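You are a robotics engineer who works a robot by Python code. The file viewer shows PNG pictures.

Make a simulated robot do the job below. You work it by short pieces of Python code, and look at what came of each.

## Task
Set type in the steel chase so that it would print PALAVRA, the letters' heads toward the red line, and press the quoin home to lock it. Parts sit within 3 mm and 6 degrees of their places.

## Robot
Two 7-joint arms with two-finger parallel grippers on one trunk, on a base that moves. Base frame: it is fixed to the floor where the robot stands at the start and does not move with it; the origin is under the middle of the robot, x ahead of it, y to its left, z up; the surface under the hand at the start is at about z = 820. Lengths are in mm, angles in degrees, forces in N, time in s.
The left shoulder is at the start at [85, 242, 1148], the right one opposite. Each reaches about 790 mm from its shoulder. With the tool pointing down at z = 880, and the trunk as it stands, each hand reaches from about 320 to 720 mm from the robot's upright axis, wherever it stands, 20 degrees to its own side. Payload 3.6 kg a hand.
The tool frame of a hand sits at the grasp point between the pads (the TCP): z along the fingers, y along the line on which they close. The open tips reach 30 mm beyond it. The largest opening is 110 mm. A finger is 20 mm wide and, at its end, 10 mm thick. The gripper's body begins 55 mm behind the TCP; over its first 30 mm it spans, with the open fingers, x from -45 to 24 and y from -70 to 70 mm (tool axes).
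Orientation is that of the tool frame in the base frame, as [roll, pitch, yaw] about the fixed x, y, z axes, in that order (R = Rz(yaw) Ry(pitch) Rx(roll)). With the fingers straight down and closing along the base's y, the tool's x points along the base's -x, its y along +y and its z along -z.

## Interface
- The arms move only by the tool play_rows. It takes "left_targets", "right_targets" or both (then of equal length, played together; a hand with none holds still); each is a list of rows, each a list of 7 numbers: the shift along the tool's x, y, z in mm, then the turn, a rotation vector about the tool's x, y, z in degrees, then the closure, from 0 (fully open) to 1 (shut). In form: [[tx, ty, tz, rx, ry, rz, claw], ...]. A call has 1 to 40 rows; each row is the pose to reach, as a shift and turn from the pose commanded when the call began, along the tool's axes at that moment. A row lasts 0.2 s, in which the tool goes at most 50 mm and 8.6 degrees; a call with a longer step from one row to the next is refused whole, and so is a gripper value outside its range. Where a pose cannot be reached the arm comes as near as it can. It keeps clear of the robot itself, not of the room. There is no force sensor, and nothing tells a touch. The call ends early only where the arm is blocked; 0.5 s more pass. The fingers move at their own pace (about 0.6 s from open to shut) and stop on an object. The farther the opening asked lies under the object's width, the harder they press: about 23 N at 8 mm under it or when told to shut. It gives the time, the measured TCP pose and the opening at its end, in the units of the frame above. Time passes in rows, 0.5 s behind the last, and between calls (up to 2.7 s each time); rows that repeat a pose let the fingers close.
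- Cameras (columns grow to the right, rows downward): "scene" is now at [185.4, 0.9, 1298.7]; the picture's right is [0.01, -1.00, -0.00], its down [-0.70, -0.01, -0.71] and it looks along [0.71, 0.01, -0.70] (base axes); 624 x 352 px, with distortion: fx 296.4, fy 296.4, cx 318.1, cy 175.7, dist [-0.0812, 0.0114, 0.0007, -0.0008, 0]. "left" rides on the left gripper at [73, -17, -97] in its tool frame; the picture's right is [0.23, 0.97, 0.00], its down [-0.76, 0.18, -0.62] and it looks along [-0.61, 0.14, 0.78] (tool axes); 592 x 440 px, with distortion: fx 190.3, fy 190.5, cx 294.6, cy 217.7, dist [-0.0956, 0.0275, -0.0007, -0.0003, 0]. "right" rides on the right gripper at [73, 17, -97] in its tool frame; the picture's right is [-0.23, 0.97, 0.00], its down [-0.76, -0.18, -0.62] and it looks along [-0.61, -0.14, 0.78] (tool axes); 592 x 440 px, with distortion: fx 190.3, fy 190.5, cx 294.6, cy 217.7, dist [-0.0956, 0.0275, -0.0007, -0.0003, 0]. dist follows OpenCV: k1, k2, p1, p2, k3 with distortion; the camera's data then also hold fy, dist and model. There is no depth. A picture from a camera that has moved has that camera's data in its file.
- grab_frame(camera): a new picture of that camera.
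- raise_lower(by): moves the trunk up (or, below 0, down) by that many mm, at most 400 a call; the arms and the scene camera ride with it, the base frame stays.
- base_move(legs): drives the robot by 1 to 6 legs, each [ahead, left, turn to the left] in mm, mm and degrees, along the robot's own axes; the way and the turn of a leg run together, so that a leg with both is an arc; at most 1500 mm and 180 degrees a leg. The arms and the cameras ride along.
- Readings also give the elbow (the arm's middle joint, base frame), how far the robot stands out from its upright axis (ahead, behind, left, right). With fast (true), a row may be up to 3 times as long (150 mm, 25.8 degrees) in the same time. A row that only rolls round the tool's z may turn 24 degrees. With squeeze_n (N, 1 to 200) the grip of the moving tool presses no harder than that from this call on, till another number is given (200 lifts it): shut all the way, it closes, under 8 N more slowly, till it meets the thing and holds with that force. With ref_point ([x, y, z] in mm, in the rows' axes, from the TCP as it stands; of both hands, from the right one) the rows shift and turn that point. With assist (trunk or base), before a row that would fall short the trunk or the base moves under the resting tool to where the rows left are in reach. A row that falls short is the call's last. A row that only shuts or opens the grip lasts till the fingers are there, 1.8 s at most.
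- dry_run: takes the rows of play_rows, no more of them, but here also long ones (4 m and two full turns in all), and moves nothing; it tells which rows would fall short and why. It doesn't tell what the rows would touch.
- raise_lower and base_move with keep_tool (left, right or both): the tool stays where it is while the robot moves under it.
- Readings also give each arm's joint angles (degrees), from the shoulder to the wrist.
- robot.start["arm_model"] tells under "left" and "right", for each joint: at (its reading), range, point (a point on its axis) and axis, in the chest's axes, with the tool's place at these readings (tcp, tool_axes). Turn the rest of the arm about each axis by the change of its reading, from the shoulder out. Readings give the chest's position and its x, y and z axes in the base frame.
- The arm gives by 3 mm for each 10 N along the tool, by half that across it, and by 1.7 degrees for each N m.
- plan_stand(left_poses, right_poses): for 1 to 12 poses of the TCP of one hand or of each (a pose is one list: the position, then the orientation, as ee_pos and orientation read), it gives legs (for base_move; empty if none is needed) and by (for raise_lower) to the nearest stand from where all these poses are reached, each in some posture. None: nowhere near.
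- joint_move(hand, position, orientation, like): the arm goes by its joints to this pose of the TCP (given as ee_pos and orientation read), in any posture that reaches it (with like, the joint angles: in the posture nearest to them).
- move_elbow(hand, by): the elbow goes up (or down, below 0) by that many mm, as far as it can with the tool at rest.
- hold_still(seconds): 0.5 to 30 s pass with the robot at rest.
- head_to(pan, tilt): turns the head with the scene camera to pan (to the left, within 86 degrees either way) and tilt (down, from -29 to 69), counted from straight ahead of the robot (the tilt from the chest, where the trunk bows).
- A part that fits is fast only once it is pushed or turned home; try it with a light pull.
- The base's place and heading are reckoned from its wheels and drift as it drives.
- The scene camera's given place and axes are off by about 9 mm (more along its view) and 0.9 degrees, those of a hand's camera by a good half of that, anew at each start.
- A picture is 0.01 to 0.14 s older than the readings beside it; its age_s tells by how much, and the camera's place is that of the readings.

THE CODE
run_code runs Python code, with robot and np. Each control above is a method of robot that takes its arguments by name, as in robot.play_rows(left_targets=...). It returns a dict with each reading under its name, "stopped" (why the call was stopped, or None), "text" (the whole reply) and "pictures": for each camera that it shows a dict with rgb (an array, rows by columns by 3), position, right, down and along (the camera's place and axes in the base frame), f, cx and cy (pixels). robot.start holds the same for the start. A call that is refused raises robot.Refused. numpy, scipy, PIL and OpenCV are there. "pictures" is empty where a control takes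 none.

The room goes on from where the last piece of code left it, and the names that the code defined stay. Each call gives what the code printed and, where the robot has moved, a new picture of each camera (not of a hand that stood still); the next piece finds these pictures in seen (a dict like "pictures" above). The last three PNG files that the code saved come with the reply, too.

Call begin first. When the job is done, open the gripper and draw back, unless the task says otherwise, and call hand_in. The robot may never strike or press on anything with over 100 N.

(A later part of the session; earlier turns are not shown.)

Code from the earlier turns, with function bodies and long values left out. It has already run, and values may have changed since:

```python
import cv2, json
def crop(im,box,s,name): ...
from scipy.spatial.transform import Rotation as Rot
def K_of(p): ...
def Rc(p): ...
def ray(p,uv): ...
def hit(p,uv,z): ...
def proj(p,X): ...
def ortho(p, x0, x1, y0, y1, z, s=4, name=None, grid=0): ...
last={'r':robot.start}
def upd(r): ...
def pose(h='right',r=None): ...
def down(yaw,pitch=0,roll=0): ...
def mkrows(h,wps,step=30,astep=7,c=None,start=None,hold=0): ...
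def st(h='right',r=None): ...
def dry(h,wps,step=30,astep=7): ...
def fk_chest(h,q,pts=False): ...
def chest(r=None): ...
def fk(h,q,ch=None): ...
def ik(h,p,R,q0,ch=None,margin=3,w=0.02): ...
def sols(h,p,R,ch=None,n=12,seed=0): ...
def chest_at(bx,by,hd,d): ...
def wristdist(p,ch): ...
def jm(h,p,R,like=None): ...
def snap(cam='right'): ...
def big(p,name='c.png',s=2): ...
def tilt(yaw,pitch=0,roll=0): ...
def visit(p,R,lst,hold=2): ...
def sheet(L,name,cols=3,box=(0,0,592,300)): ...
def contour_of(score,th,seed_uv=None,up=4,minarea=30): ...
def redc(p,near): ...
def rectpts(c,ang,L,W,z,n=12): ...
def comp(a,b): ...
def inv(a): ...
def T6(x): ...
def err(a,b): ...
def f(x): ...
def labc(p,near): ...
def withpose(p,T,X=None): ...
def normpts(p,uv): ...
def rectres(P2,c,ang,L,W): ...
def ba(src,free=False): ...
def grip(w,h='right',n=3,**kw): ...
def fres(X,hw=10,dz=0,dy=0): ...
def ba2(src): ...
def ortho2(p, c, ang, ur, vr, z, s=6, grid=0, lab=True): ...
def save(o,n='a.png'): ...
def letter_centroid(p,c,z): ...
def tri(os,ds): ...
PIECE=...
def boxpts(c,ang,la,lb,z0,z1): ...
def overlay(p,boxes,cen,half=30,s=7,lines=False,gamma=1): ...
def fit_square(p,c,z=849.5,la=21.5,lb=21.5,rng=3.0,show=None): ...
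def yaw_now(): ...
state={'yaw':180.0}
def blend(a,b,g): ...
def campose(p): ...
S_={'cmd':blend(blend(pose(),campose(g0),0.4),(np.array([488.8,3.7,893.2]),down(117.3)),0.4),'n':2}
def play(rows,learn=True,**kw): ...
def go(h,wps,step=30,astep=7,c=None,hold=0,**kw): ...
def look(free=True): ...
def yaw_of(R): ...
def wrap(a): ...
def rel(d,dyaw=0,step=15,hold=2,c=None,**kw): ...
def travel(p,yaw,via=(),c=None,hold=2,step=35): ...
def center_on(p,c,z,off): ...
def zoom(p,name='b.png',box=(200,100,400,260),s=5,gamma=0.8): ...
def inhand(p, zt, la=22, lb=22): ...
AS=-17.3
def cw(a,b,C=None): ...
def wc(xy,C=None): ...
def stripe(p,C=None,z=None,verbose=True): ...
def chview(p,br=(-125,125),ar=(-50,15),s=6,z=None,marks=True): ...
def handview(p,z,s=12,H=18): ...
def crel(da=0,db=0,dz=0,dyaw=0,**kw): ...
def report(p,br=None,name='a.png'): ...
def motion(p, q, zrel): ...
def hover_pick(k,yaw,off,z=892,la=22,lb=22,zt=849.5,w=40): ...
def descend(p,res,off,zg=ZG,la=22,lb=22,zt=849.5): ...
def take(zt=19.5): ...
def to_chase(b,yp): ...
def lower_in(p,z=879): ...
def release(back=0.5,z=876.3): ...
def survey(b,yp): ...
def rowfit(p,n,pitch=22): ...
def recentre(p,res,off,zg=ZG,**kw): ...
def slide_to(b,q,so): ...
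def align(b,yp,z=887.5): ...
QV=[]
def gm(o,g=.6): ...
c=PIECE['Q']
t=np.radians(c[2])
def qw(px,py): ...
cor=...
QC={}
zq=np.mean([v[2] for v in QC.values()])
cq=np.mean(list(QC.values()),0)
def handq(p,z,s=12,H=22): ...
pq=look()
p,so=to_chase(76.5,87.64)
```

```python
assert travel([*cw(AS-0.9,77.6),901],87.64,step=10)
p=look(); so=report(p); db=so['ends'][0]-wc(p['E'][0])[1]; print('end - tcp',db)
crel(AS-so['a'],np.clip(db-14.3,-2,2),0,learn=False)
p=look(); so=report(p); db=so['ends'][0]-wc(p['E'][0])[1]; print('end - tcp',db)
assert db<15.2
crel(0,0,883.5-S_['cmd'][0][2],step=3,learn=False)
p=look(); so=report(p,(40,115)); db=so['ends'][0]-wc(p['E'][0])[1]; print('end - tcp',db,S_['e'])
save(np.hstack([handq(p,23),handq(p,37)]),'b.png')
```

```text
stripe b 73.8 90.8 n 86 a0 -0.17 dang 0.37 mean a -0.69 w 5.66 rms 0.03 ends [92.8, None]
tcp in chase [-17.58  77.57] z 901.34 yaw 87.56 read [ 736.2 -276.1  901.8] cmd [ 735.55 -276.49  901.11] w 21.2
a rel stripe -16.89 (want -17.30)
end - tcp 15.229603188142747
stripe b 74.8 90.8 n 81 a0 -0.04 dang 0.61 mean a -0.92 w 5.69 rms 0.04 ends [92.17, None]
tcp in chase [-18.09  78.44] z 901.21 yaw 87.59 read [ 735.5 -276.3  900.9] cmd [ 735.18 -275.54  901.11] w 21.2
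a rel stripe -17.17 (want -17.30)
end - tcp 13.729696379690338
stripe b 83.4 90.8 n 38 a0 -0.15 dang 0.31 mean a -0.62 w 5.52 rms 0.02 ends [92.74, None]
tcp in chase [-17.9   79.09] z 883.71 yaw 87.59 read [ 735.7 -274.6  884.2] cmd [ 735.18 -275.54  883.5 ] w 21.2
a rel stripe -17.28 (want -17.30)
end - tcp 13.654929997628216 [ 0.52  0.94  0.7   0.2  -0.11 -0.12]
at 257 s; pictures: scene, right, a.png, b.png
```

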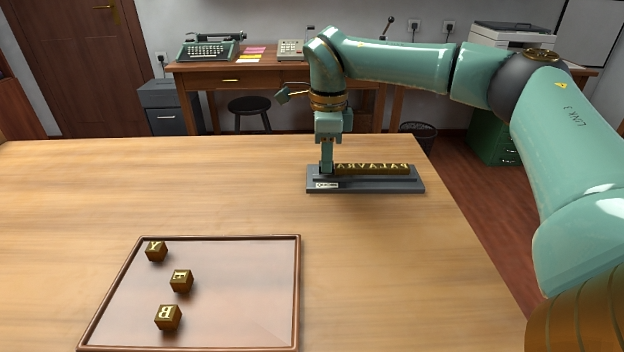

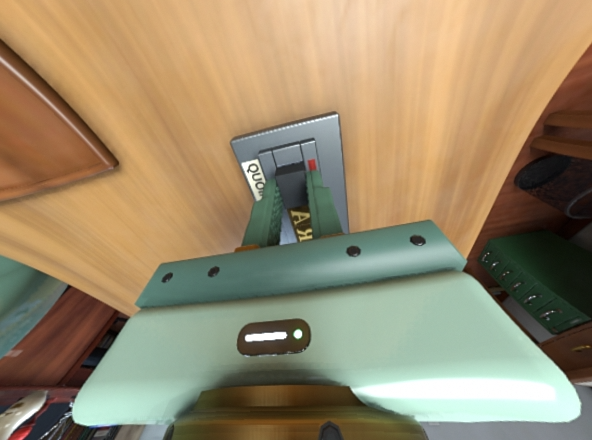

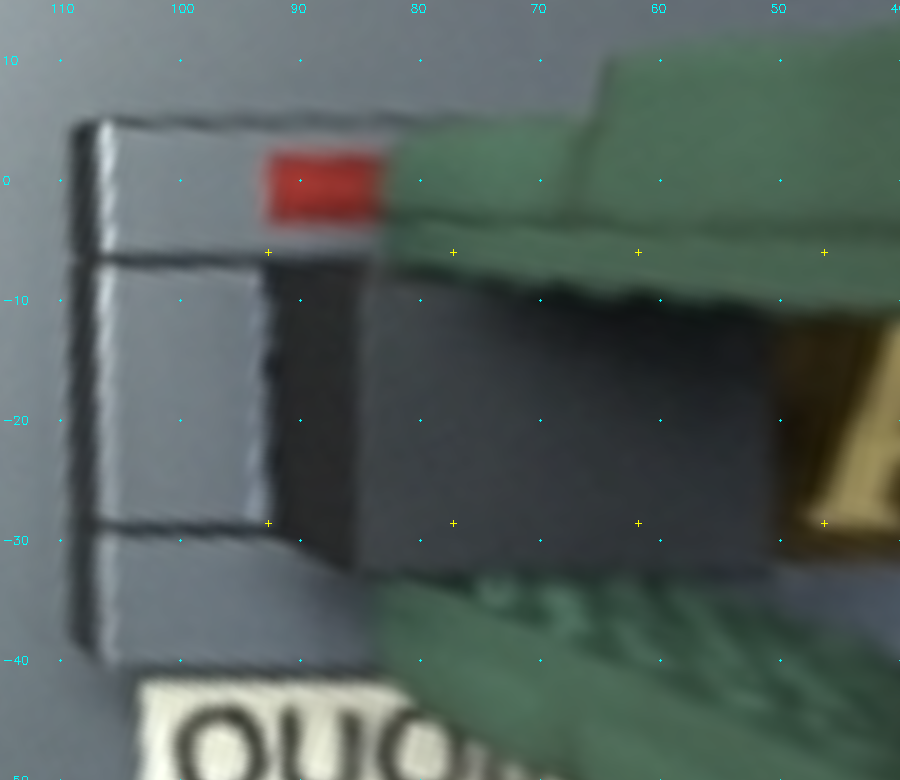

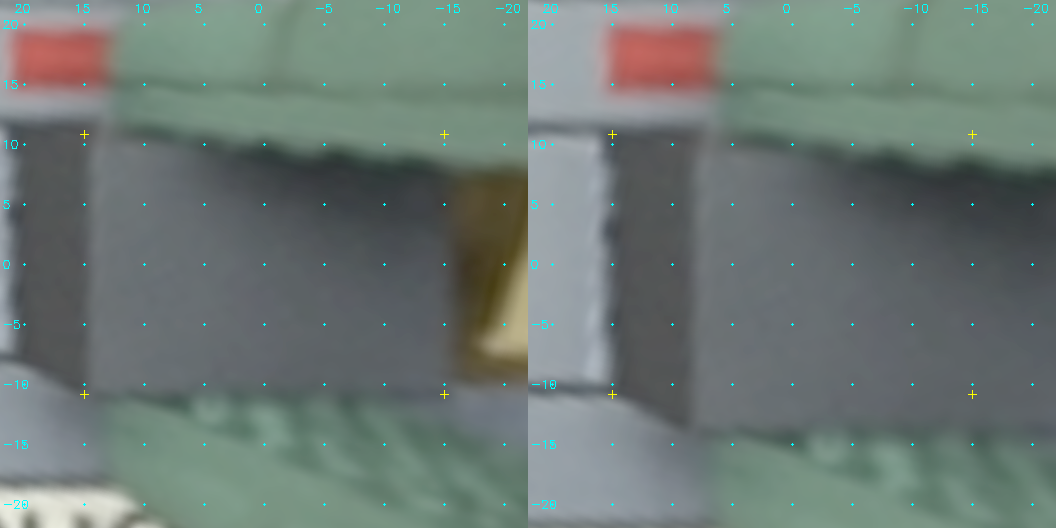

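```python
crel(0,-1.7,0,learn=False)
p=look(); so=report(p,(40,115)); db=so['ends'][0]-wc(p['E'][0])[1]; print('end - tcp',db,S_['e'])
seq=[p]
def mot(a,b,z):
    try: return motion(a,b,z)
    except cv2.error: return None
if 14.9<db<16 and abs(so['a']-AS)<0.45:
    for dz in(-2.5,-2.5,-2):
        crel(0,0,dz,step=1.5,learn=False); seq.append(look()); print(S_['cmd'][0][2],S_['e'][:3],mot(seq[-2],seq[-1],S_['cmd'][0][2]-836))
save(np.vstack([np.hstack([handq(x,23,9) for x in seq]),np.hstack([gm(chview(x,(55,99),(-40,4),9)) for x in seq])]),'b.png')
```

```text
stripe b 81.0 90.8 n 50 a0 1.70 dang 1.71 mean a -0.85 w 5.54 rms 0.06 ends [91.36, None]
tcp in chase [-18.82  76.44] z 883.40 yaw 87.58 read [ 734.3 -278.9  883.4] cmd [ 735.11 -277.24  883.5 ] w 21.2
a rel stripe -17.97 (want -17.30)
end - tcp 14.922409981305819 [-0.81 -1.66 -0.1   0.2  -0.11 -0.12]
at 258 s; pictures: scene, a.png, b.png
```

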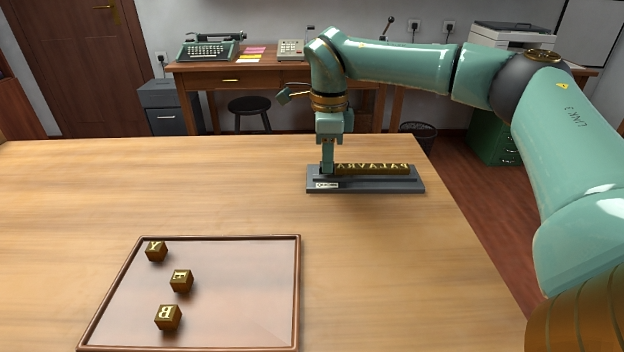

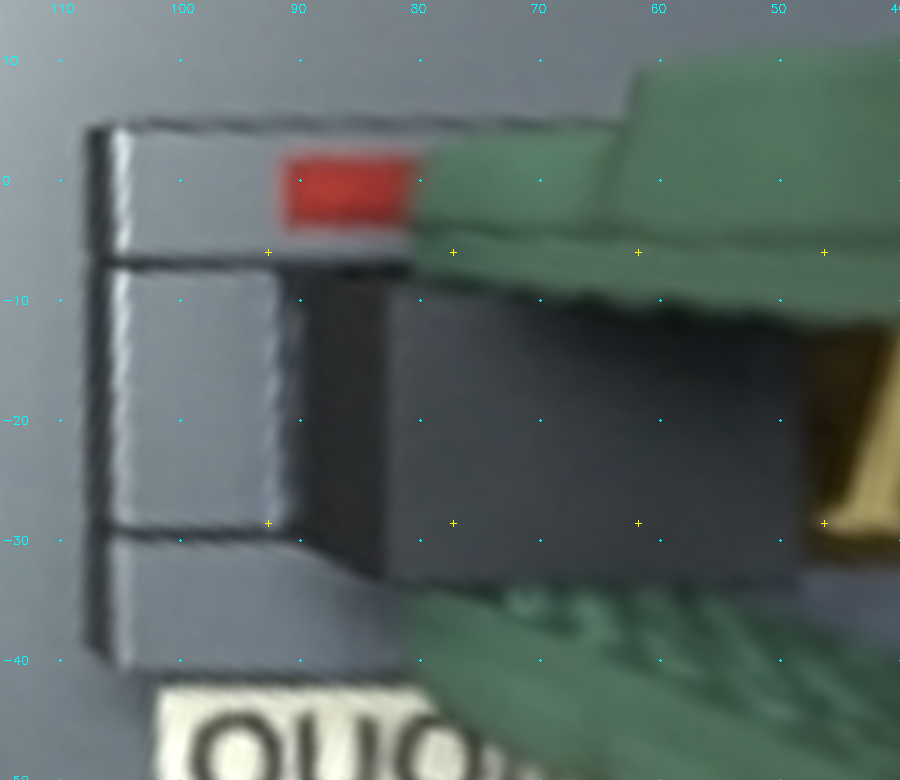

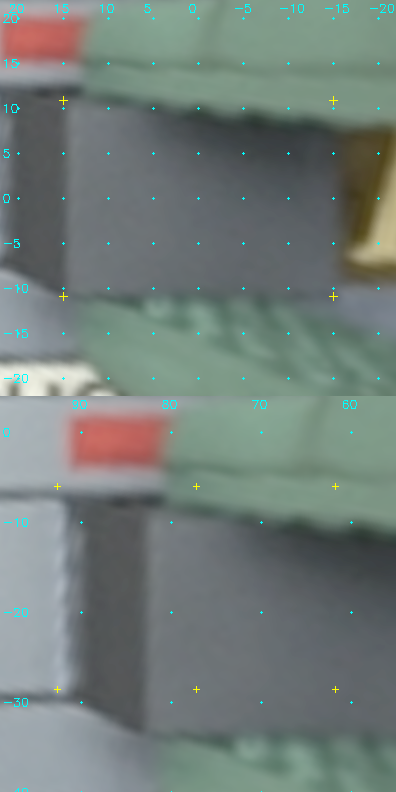

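```python
for i in range(4):
    crel(0.8*(AS-so['a']),0.8*(db-15.35),0,learn=False)
    p=look(); so=report(p,(40,115)); db=so['ends'][0]-wc(p['E'][0])[1]; print('end - tcp',db)
    if 15.0<db<15.8 and abs(so['a']-AS)<0.3: break
else: raise Exception('not aligned')
seq=[p]
for dz in(-2.5,-2.5,-2):
    crel(0,0,dz,step=1.5,learn=False); seq.append(look()); print(S_['cmd'][0][2],S_['e'][:3],mot(seq[-2],seq[-1],S_['cmd'][0][2]-836))
save(np.vstack([np.hstack([handq(x,23,9) for x in seq]),np.hstack([gm(chview(x,(55,99),(-40,4),9)) for x in seq])]),'b.png')
```

```text
stripe b 81.0 90.8 n 50 a0 0.18 dang 0.84 mean a -1.08 w 5.54 rms 0.04 ends [92.07, None]
tcp in chase [-18.58  76.49] z 883.58 yaw 87.57 read [ 734.3 -277.8  883.6] cmd [ 735.63 -277.6   883.5 ] w 21.2
a rel stripe -17.49 (want -17.30)
end - tcp 15.578547111280372
881.0 [ 1.57 -0.6   0.9 ] (array([ 0.28, -0.34, -2.15]), 0.9895599883366888)
878.5 [ 1.67 -1.4  -0.5 ] (array([-0.94,  0.06, -2.53]), 0.9869907944162344)
876.5 [0.37 0.8  0.6 ] (array([ 0.37,  0.01, -1.35]), 0.9934061865264455)
at 262 s; pictures: scene, right, a.png, b.png
```

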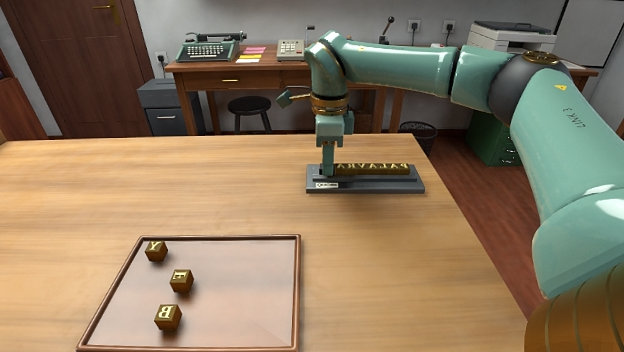

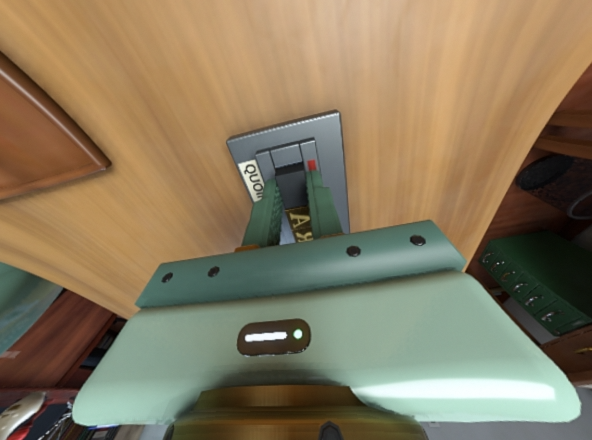

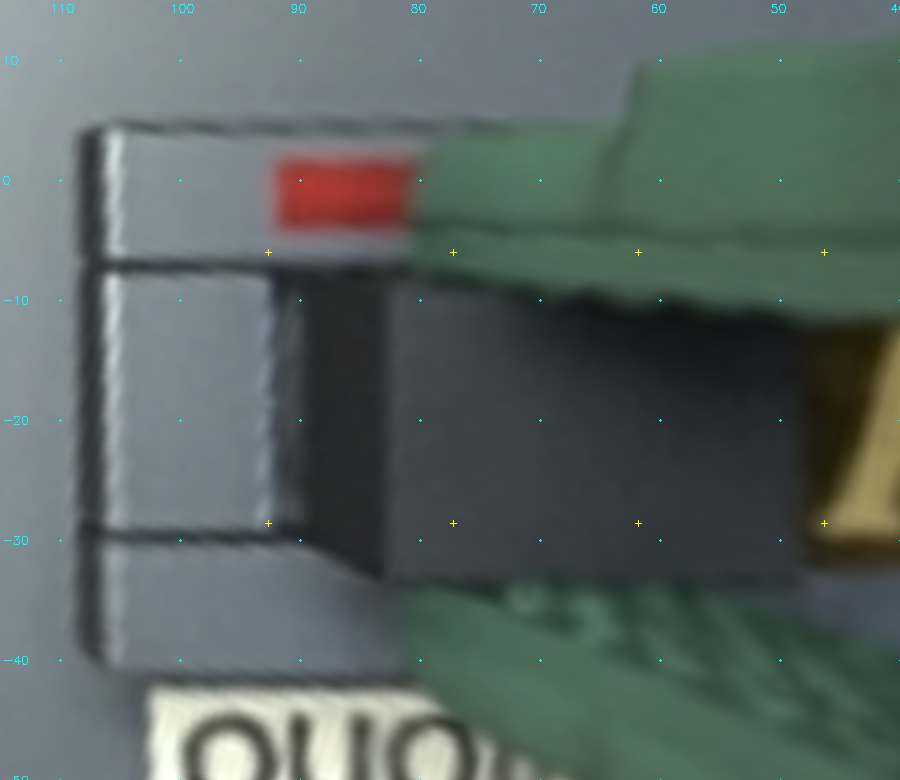

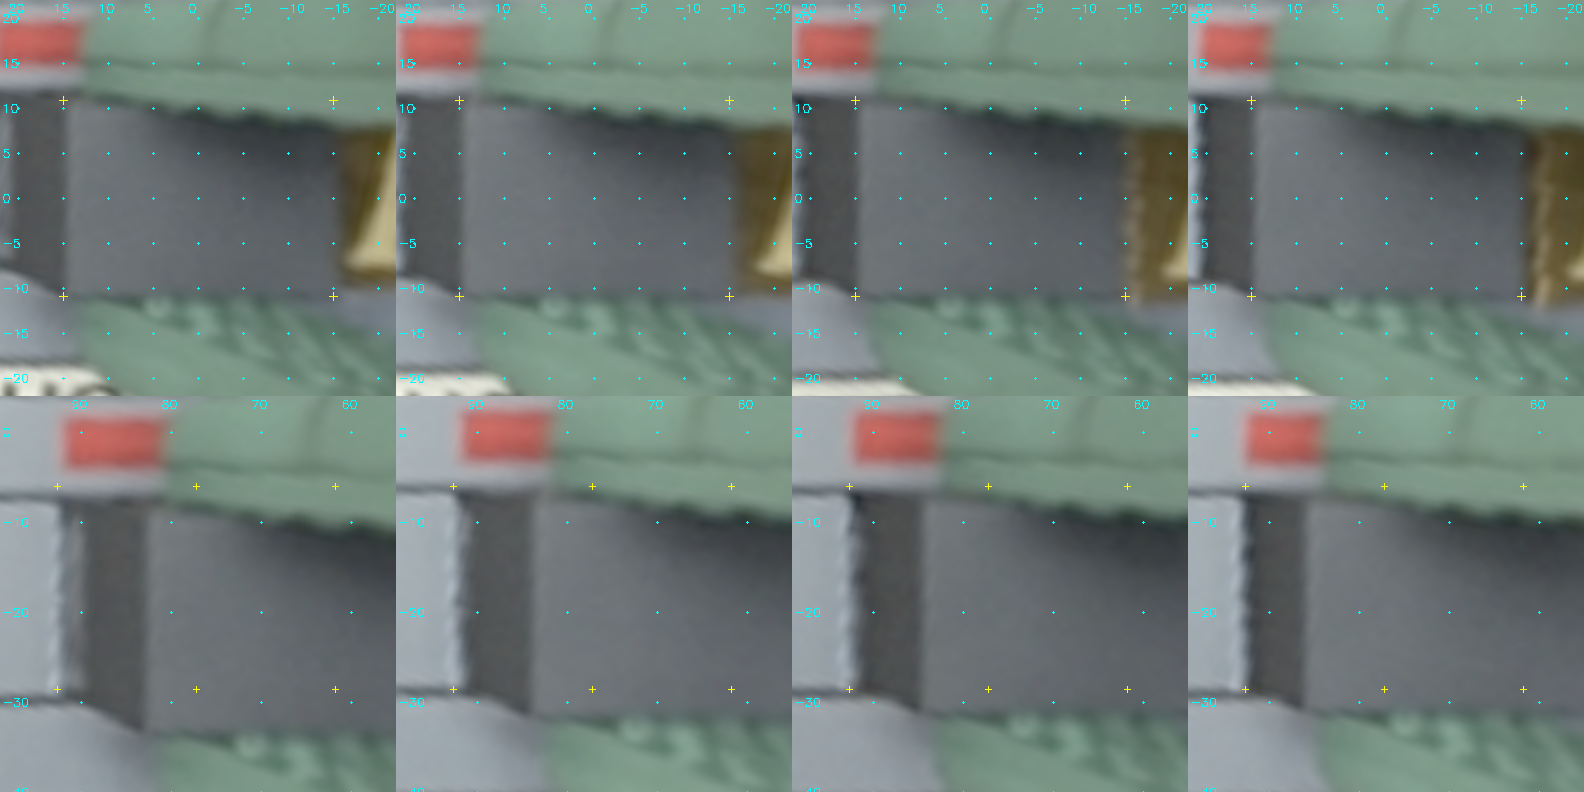

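```python
seq=[seq[-1]]
for dz in(-1.5,-1.5,-1.5,-1.5):
    crel(0,0,dz,step=1.5,learn=False); seq.append(look()); print(S_['cmd'][0][2],S_['e'][:3],mot(seq[-2],seq[-1],41),last['r']['right_width'])
print(mot(seq[0],seq[-1],41))
save(np.hstack([handq(x,23,8) for x in seq]),'b.png')
```

```text
875.0 [-0.33  0.1   0.4 ] (array([ 0.39,  0.12, -1.93]), 0.989480078879608) 21.2
873.5 [-0.23  0.2   1.  ] (array([ 0.16,  0.14, -1.03]), 0.9854358802970121) 21.2
872.0 [-0.23  0.2   2.5 ] (array([-0.  , -0.01, -0.03]), 0.9970083320549952) 21.2
deviation [-0.23  0.2   4.    0.3  -0.11  0.08]
870.5 [-0.23  0.2   4.  ] (array([0.02, 0.01, 0.08]), 0.9970826026434011) 21.2
(array([ 0.56,  0.07, -2.88]), 0.9888168138935429)
at 264 s; pictures: scene, b.png
```

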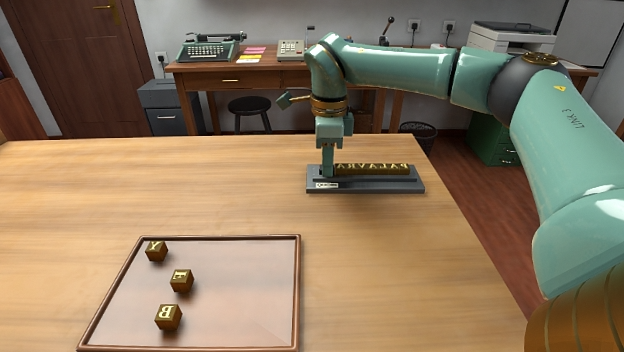

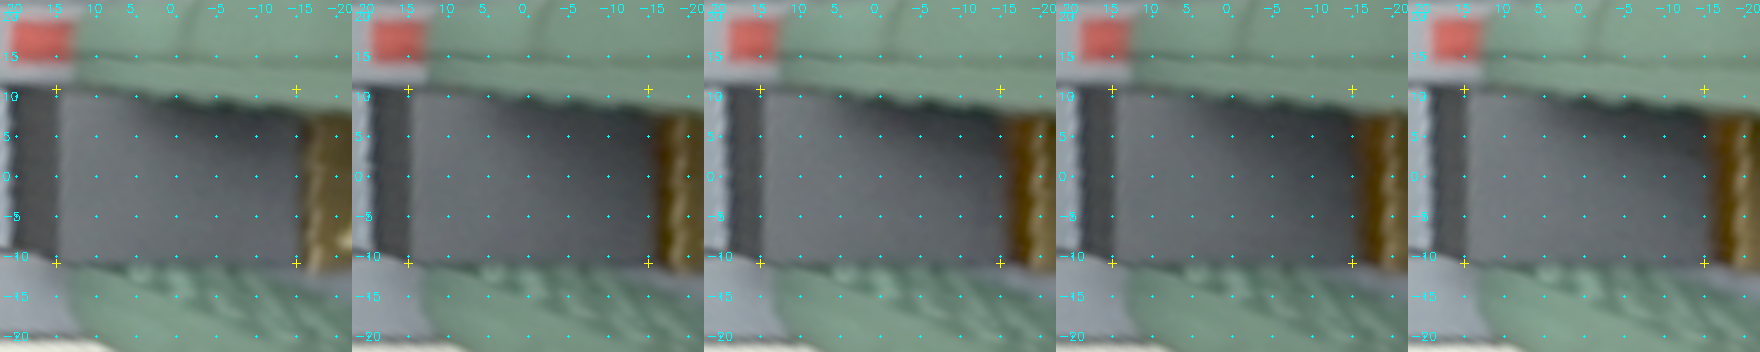

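```python
crel(0,0,874.3-S_['cmd'][0][2],learn=False,hold=1)
grip(34); crel(0,0,20,learn=False,hold=1)
before=look(); 
grip(0,n=5); print(last['r']['right_width'])
crel(0,0.5,883-S_['cmd'][0][2],step=4,learn=False)
seq=[look()]; print(wc(seq[0]['E'][0]),seq[0]['E'][0][2])
for dz in(-2,-2,-2,-2,-2,-2):
    r=crel(0,0,dz,step=2,learn=False); seq.append(look(False)); print(S_['cmd'][0][2],S_['e'][:3],mot(seq[-2],seq[-1],46))
    if r.get('stopped'): break
zoom(seq[-1]);
```

```text
0.0
[-18.66  77.75] 883.927212032562
deviation [-1.25  1.6   4.1   0.4  -0.12  0.08]
881.0 [-1.25  1.6   4.1 ] (array([-0.  , -0.02,  0.  ]), 0.99734700018207)
deviation [-1.25  1.6   6.1   0.3  -0.01  0.08]
879.0 [-1.25  1.6   6.1 ] (array([-0.01, -0.05, -0.03]), 0.9972714859980986)
deviation [-1.25  1.6   8.1   0.3  -0.11  0.08]
877.0 [-1.25  1.6   8.1 ] (array([-0.02, -0.03, -0.01]), 0.9971831811511487)
deviation [-1.25  1.6  10.1   0.3  -0.11  0.08]
875.0 [-1.25  1.6  10.1 ] (array([-0.01, -0.04, -0.03]), 0.9971297389947079)
deviation [-1.35  1.6  12.1   0.29 -0.21  0.08]
873.0 [-1.35  1.6  12.1 ] (array([ 0.02, -0.01,  0.02]), 0.9970778309022059)
deviation [-1.45  1.6  14.    0.29 -0.31 -0.02]
871.0 [-1.45  1.6  14.  ] (array([ 0.02, -0.02, -0.01]), 0.9960491873298574)
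at 273 s; pictures: scene, right, b.png
```

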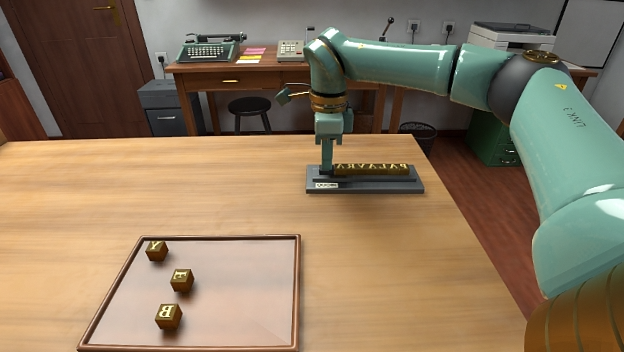

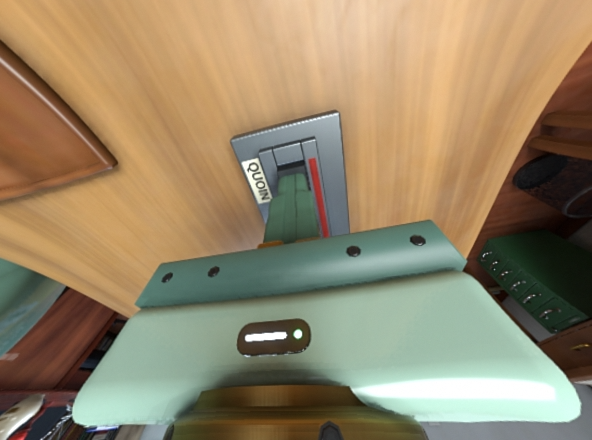

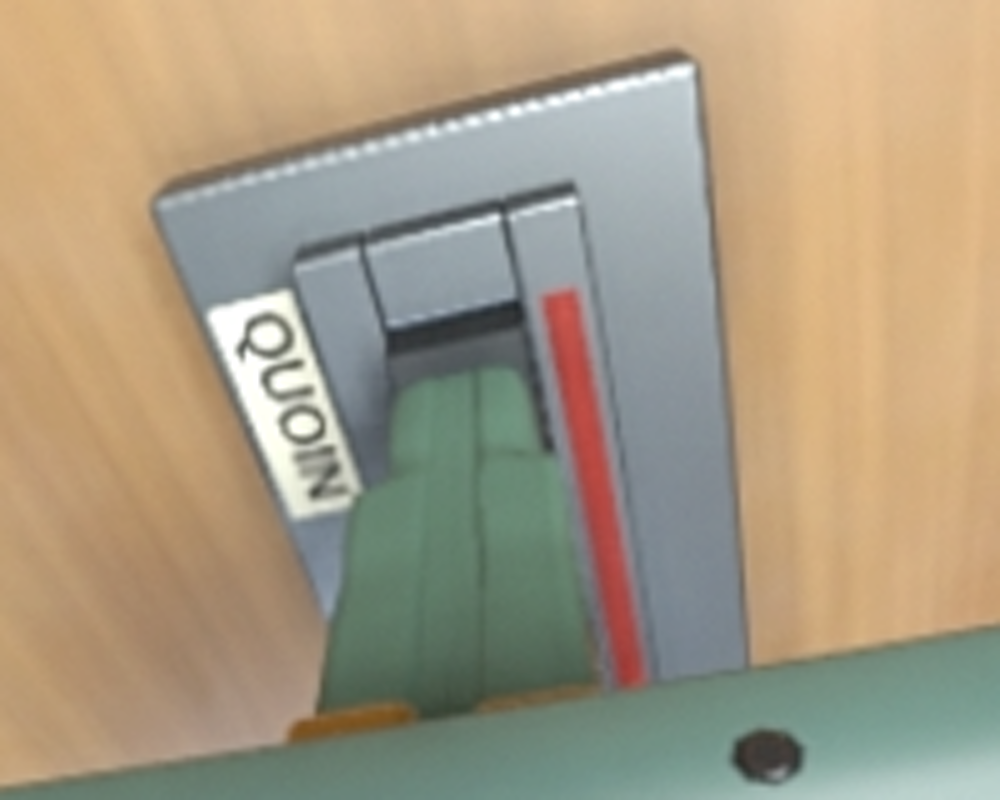

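```python
pressed=seq[-1]
crel(0,0,886-S_['cmd'][0][2],step=4,learn=False,hold=1); print(S_['e'])
crel(0,0,10,learn=False); after=look(); print(S_['e'])
grip(50)
V=[]
for b,z in((5,895),(45,895),(85,895)):
    travel([*cw(AS,b),z],87.64); V.append(look()); stripe(V[-1])
save(np.vstack([np.hstack([gm(chview(x,(45,110),(-38,6),8,z=z,marks=False),.7) for x in V]) for z in(842,851,857)]))
save(np.hstack([gm(chview(x,(45,110),(-38,6),8,marks=False),.7) for x in(before,pressed,after)]),'b.png')
```

```text
[-0.65  0.    1.8   0.2  -0.01 -0.02]
[-0.45  0.5   0.    0.2  -0.01 -0.02]
stripe b -80.0 90.8 n 855 a0 0.36 dang 0.00 mean a 0.36 w 5.61 rms 0.05 ends [91.61, None]
stripe b -42.0 90.8 n 665 a0 0.37 dang -0.01 mean a 0.37 w 5.68 rms 0.05 ends [92.43, None]
stripe b -0.6 90.8 n 458 a0 -0.57 dang -0.03 mean a -0.54 w 5.80 rms 0.06 ends [92.08, None]
at 280 s; pictures: scene, right, a.png, b.png
```

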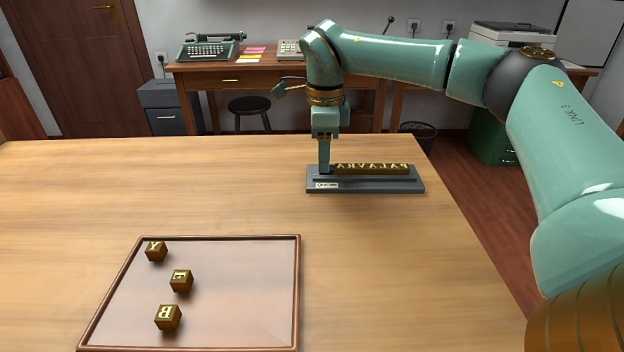

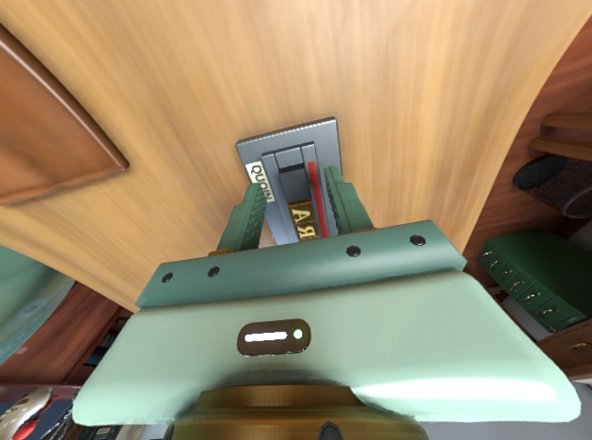

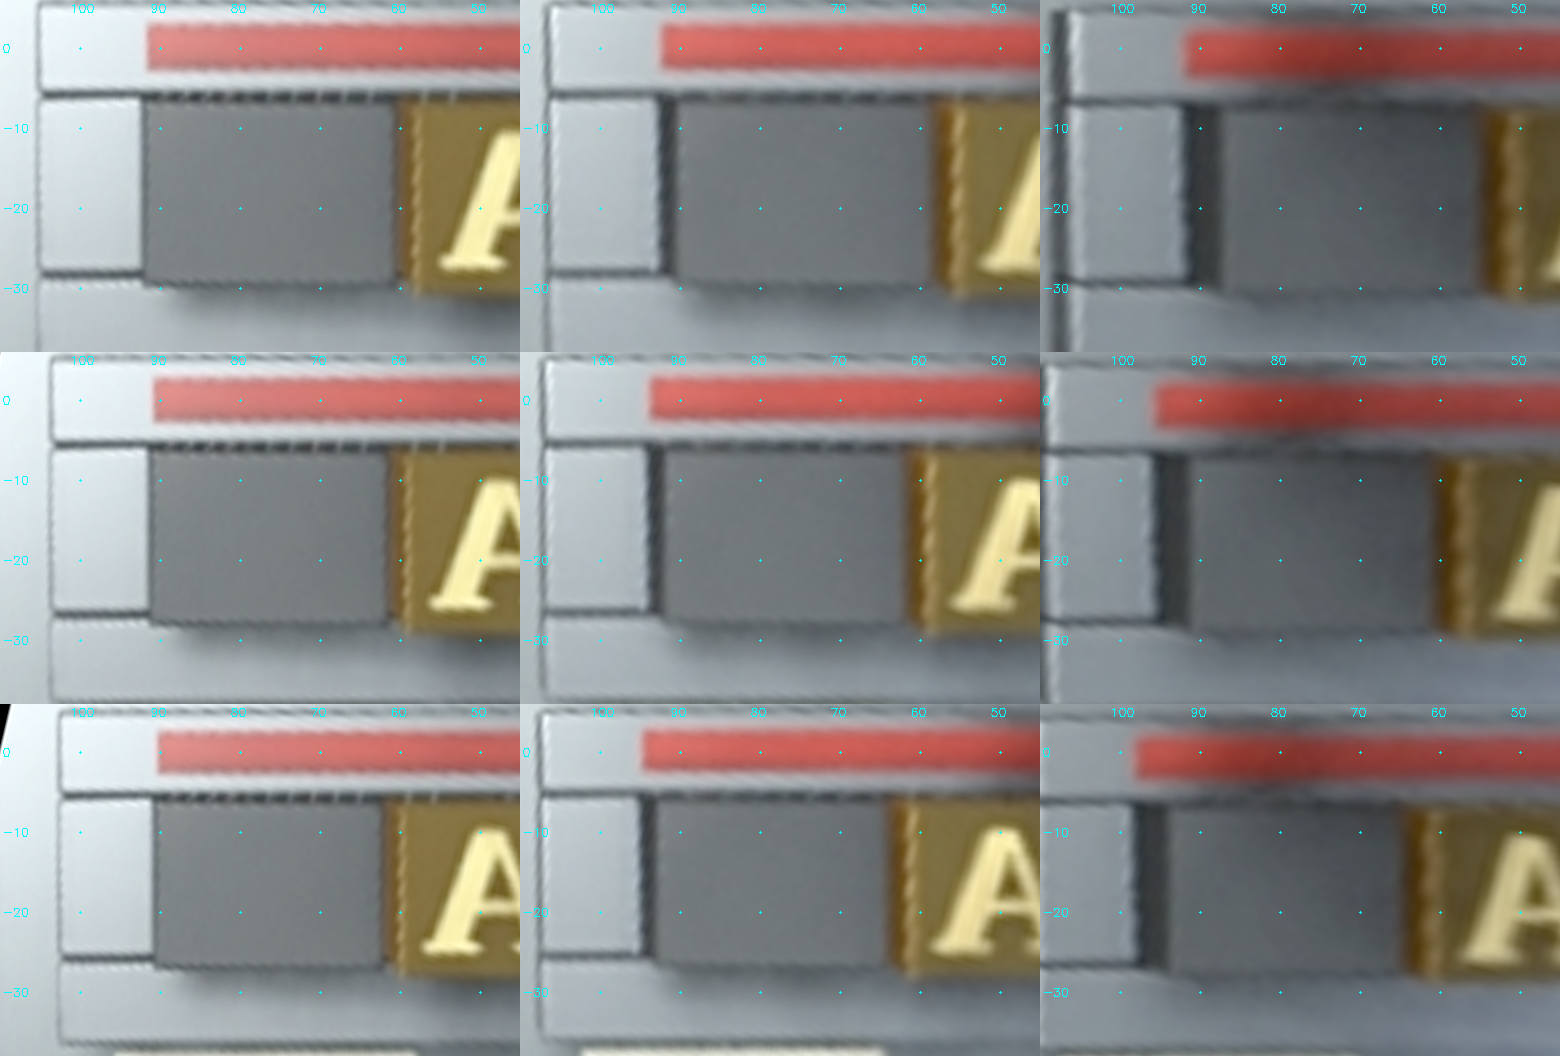

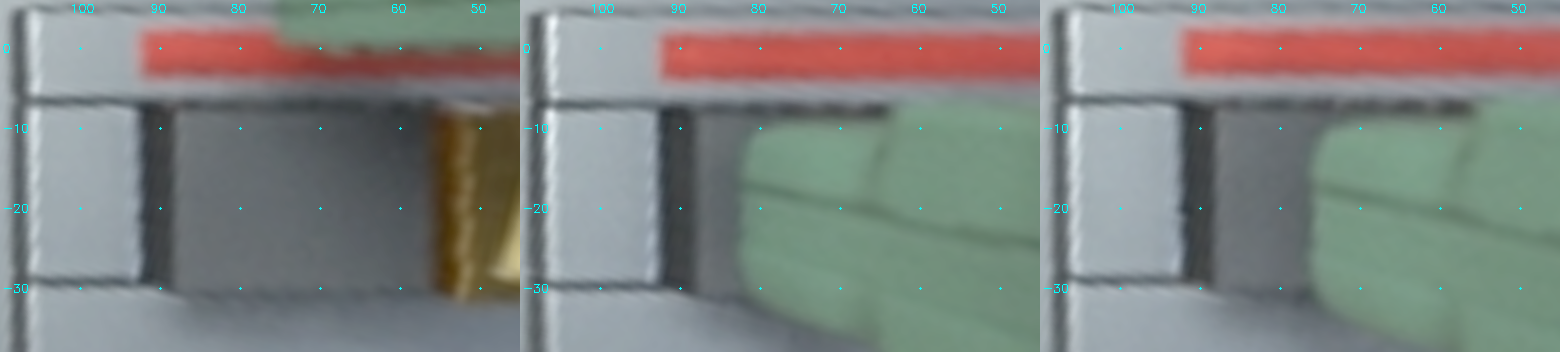

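```python
travel([*cw(AS-0.7,76.8),889],87.64,c=1-34/110,step=10)
p=look(); so=report(p,(40,115))
crel(AS-so['a'],0,876.5-S_['cmd'][0][2],step=3,learn=False); print(S_['e'])
grip(0,n=7,squeeze_n=8); grip(0,n=3,squeeze_n=200); print('width',last['r']['right_width'])
seq=[look()]
for dz in(1.2,1.2):
    crel(0,0,dz,learn=False); seq.append(look()); print(S_['cmd'][0][2],S_['e'][:3],mot(seq[0],seq[-1],41),last['r']['right_width'])
save(np.hstack([handq(x,25,10) for x in seq]),'b.png')
```

```text
stripe b 78.8 90.8 n 61 a0 -0.28 dang 0.10 mean a -0.42 w 5.68 rms 0.04 ends [92.61, None]
tcp in chase [-18.51  76.62] z 889.20 yaw 87.60 read [ 734.7 -277.9  889.7] cmd [ 735.48 -277.44  889.1 ] w 33.9
a rel stripe -18.09 (want -17.30)
[-0.27  0.37  0.5   0.1   0.1  -0.03]
width 21.3
877.7 [ 0.23 -0.13 -0.5 ] (array([ 0.18, -0.07, -0.15]), 0.9900375668442497) 21.3
878.9000000000001 [-0.17 -0.43  0.4 ] (array([ 0.21, -0.15,  1.55]), 0.9891706014168479) 21.3
at 287 s; pictures: scene, right, a.png, b.png
```

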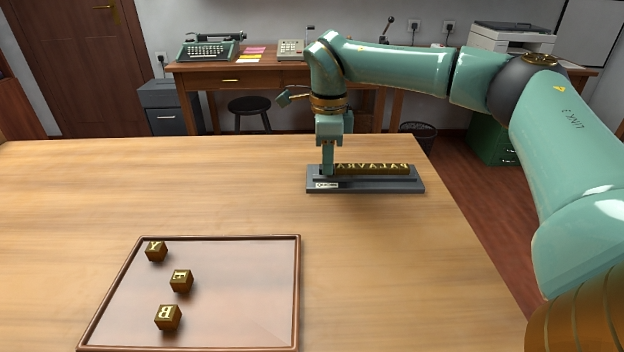

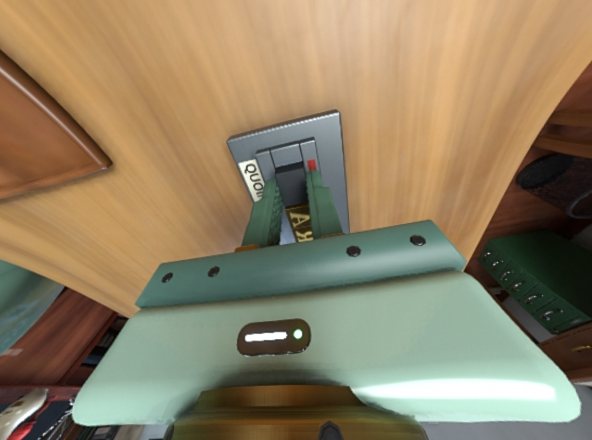

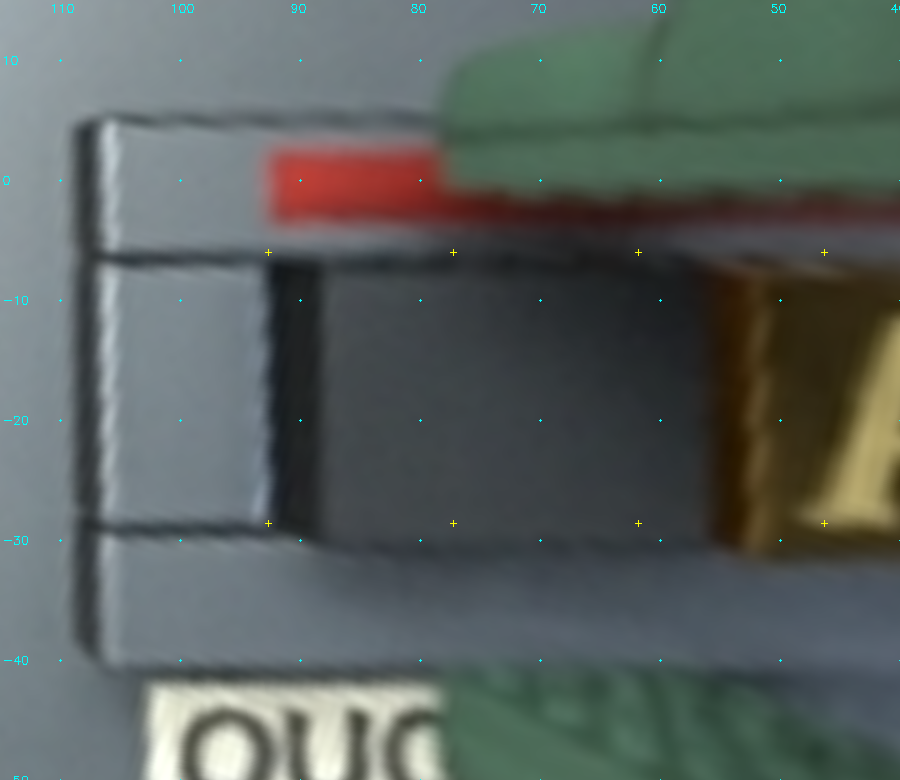

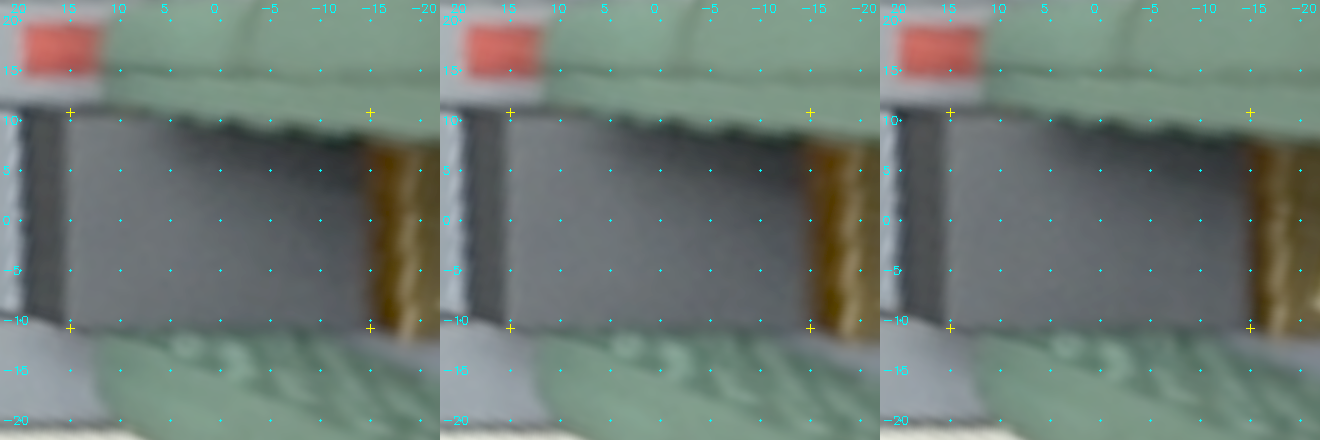

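```python
for dz in(1.0,1.0):
    crel(0,0,dz,learn=False); seq.append(look()); print(S_['cmd'][0][2],S_['e'][:3],mot(seq[0],seq[-1],41),last['r']['right_width'])
save(np.hstack([handq(x,25,8) for x in seq]),'b.png')
print(mot(pressed,seq[-1],43))
```

```text
879.9000000000001 [-1.07  0.67  0.3 ] (array([ 0.21, -0.09,  2.35]), 0.986840165863475) 21.3
880.9000000000001 [-0.87  0.27 -1.8 ] (array([ 0.23, -0.  ,  3.45]), 0.9883122275126202) 21.3
(array([-1.17, -0.77, -3.3 ]), 0.9616582837818238)
at 288 s; pictures: scene, b.png
```

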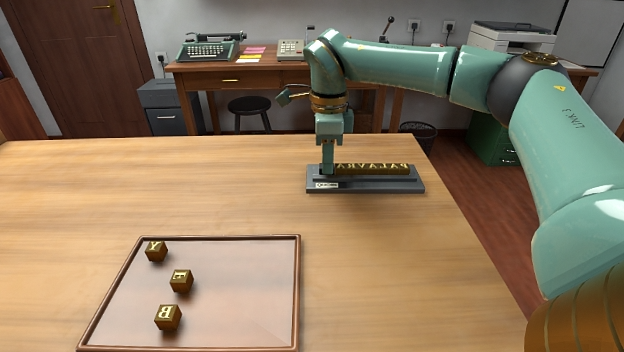

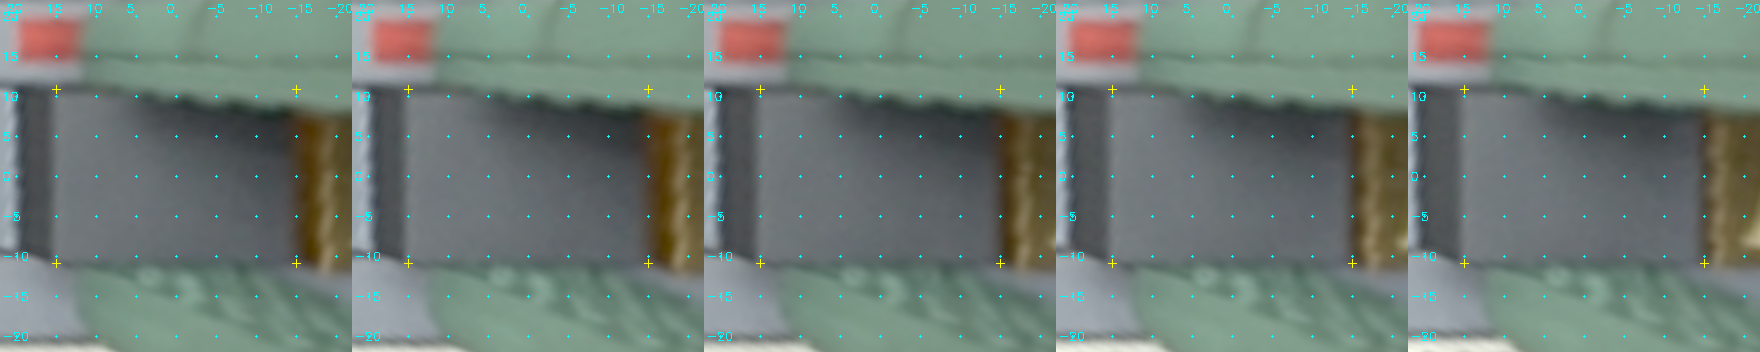

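```python
crel(0,0,30,step=5,learn=False,hold=0)
assert travel([450,-220,1070],0,via=[[700,-270,960]])
upd(robot.head_to(pan=-44,tilt=25))
QS=[]
def show(pos,R):
    w=[(pos,R)]
    t=robot.dry_run(right_targets=mkrows('right',w,start=S_['cmd']))['text']
    if 'every' not in t: print(t); return
    go('right',w,hold=2,learn=False)
    s=robot.grab_frame(camera='scene')['pictures']['scene']; E=S_['cmd']
    QS.append((s,E,overlay(s,[],E[0]+E[1].apply([0,0,32]),40,7,gamma=.6)))
show([420,-220,1095],tilt(0,22))
show([400,-220,1115],tilt(0,45))
show([420,-220,1095],Rot.from_euler('y',22,degrees=True)*down(55))
save(np.hstack([x[2] for x in QS])); st()
```

```text
right [419.0, -220.6, 1094.6] [-162.0, 12.3, 57.0] w 21.3 q [127.2, 51.5, -66.0, 114.4, -91.7, 138.5, 15.2] elb [567.0, -451.9, 1121.7] chest [97.7, -243.0, 1042.3] t 298.8
at 299 s; pictures: scene, right, a.png
```

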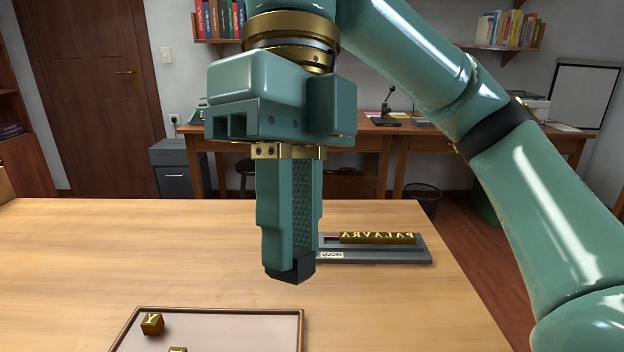

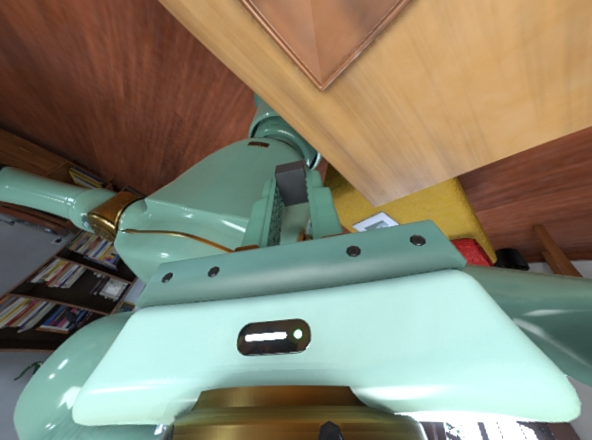

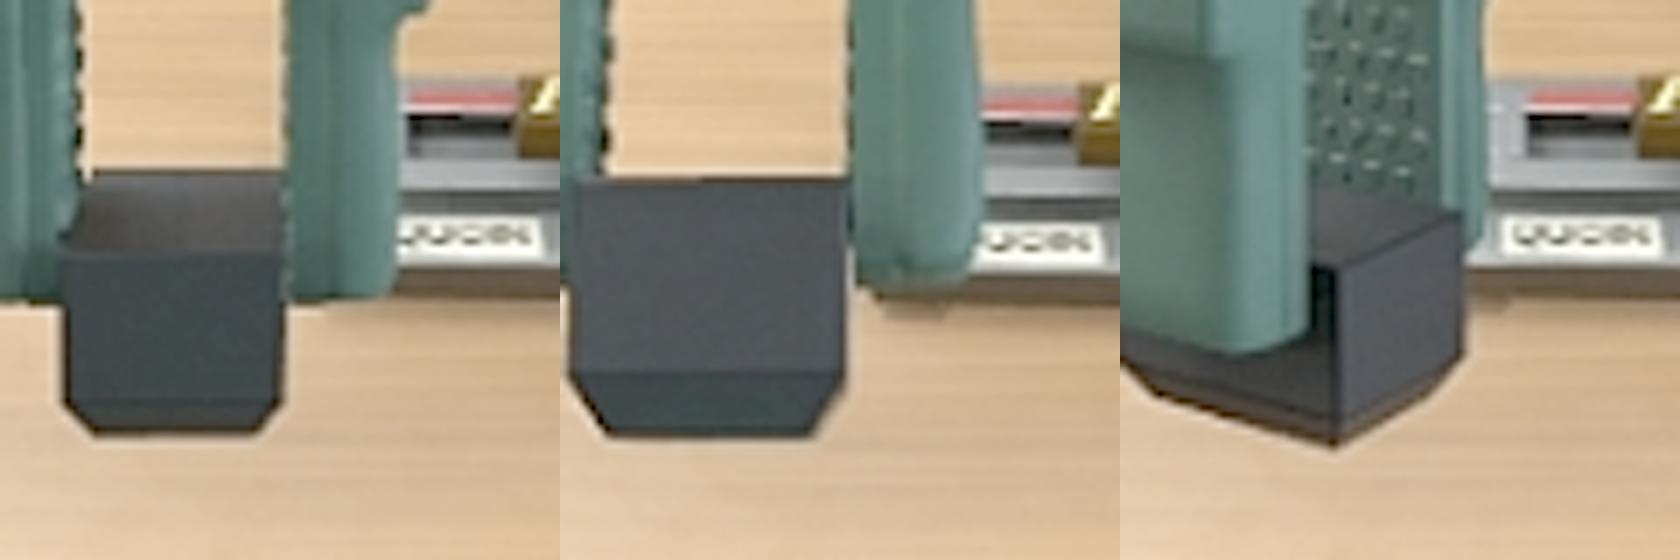

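```python
upd(robot.head_to(pan=-45,tilt=36))
go('right',[([470,-230,1060],down(55))],hold=0,learn=False); state['yaw']=55
assert travel([*cw(AS,77),918],87.64,via=[[660,-270,980]])
p=look(); so=stripe(p); save(np.hstack([handq(p,25),handq(p,39)]),'b.png')
assert abs(so['G'][:,1].mean())<2 and abs(so['ends'][0]-92.4)<2
assert travel([*cw(AS-0.7,78.3),903],87.64,step=10)
p=look(); so=report(p); db=so['ends'][0]-wc(p['E'][0])[1]; print('end - tcp',db)
```

```text
stripe b 64.6 90.8 n 132 a0 -0.93 dang -0.00 mean a -0.93 w 5.74 rms 0.03 ends [92.06, None]
stripe b 73.6 90.8 n 87 a0 -0.57 dang 0.31 mean a -1.02 w 5.68 rms 0.02 ends [91.52, None]
tcp in chase [-17.26  78.28] z 903.33 yaw 87.61 read [ 737.5 -276.2  903.8] cmd [ 735.93 -275.91  903.11] w 21.3
a rel stripe -16.23 (want -17.30)
end - tcp 13.239420448982031
at 305 s; pictures: scene, right, b.png, a.png
```

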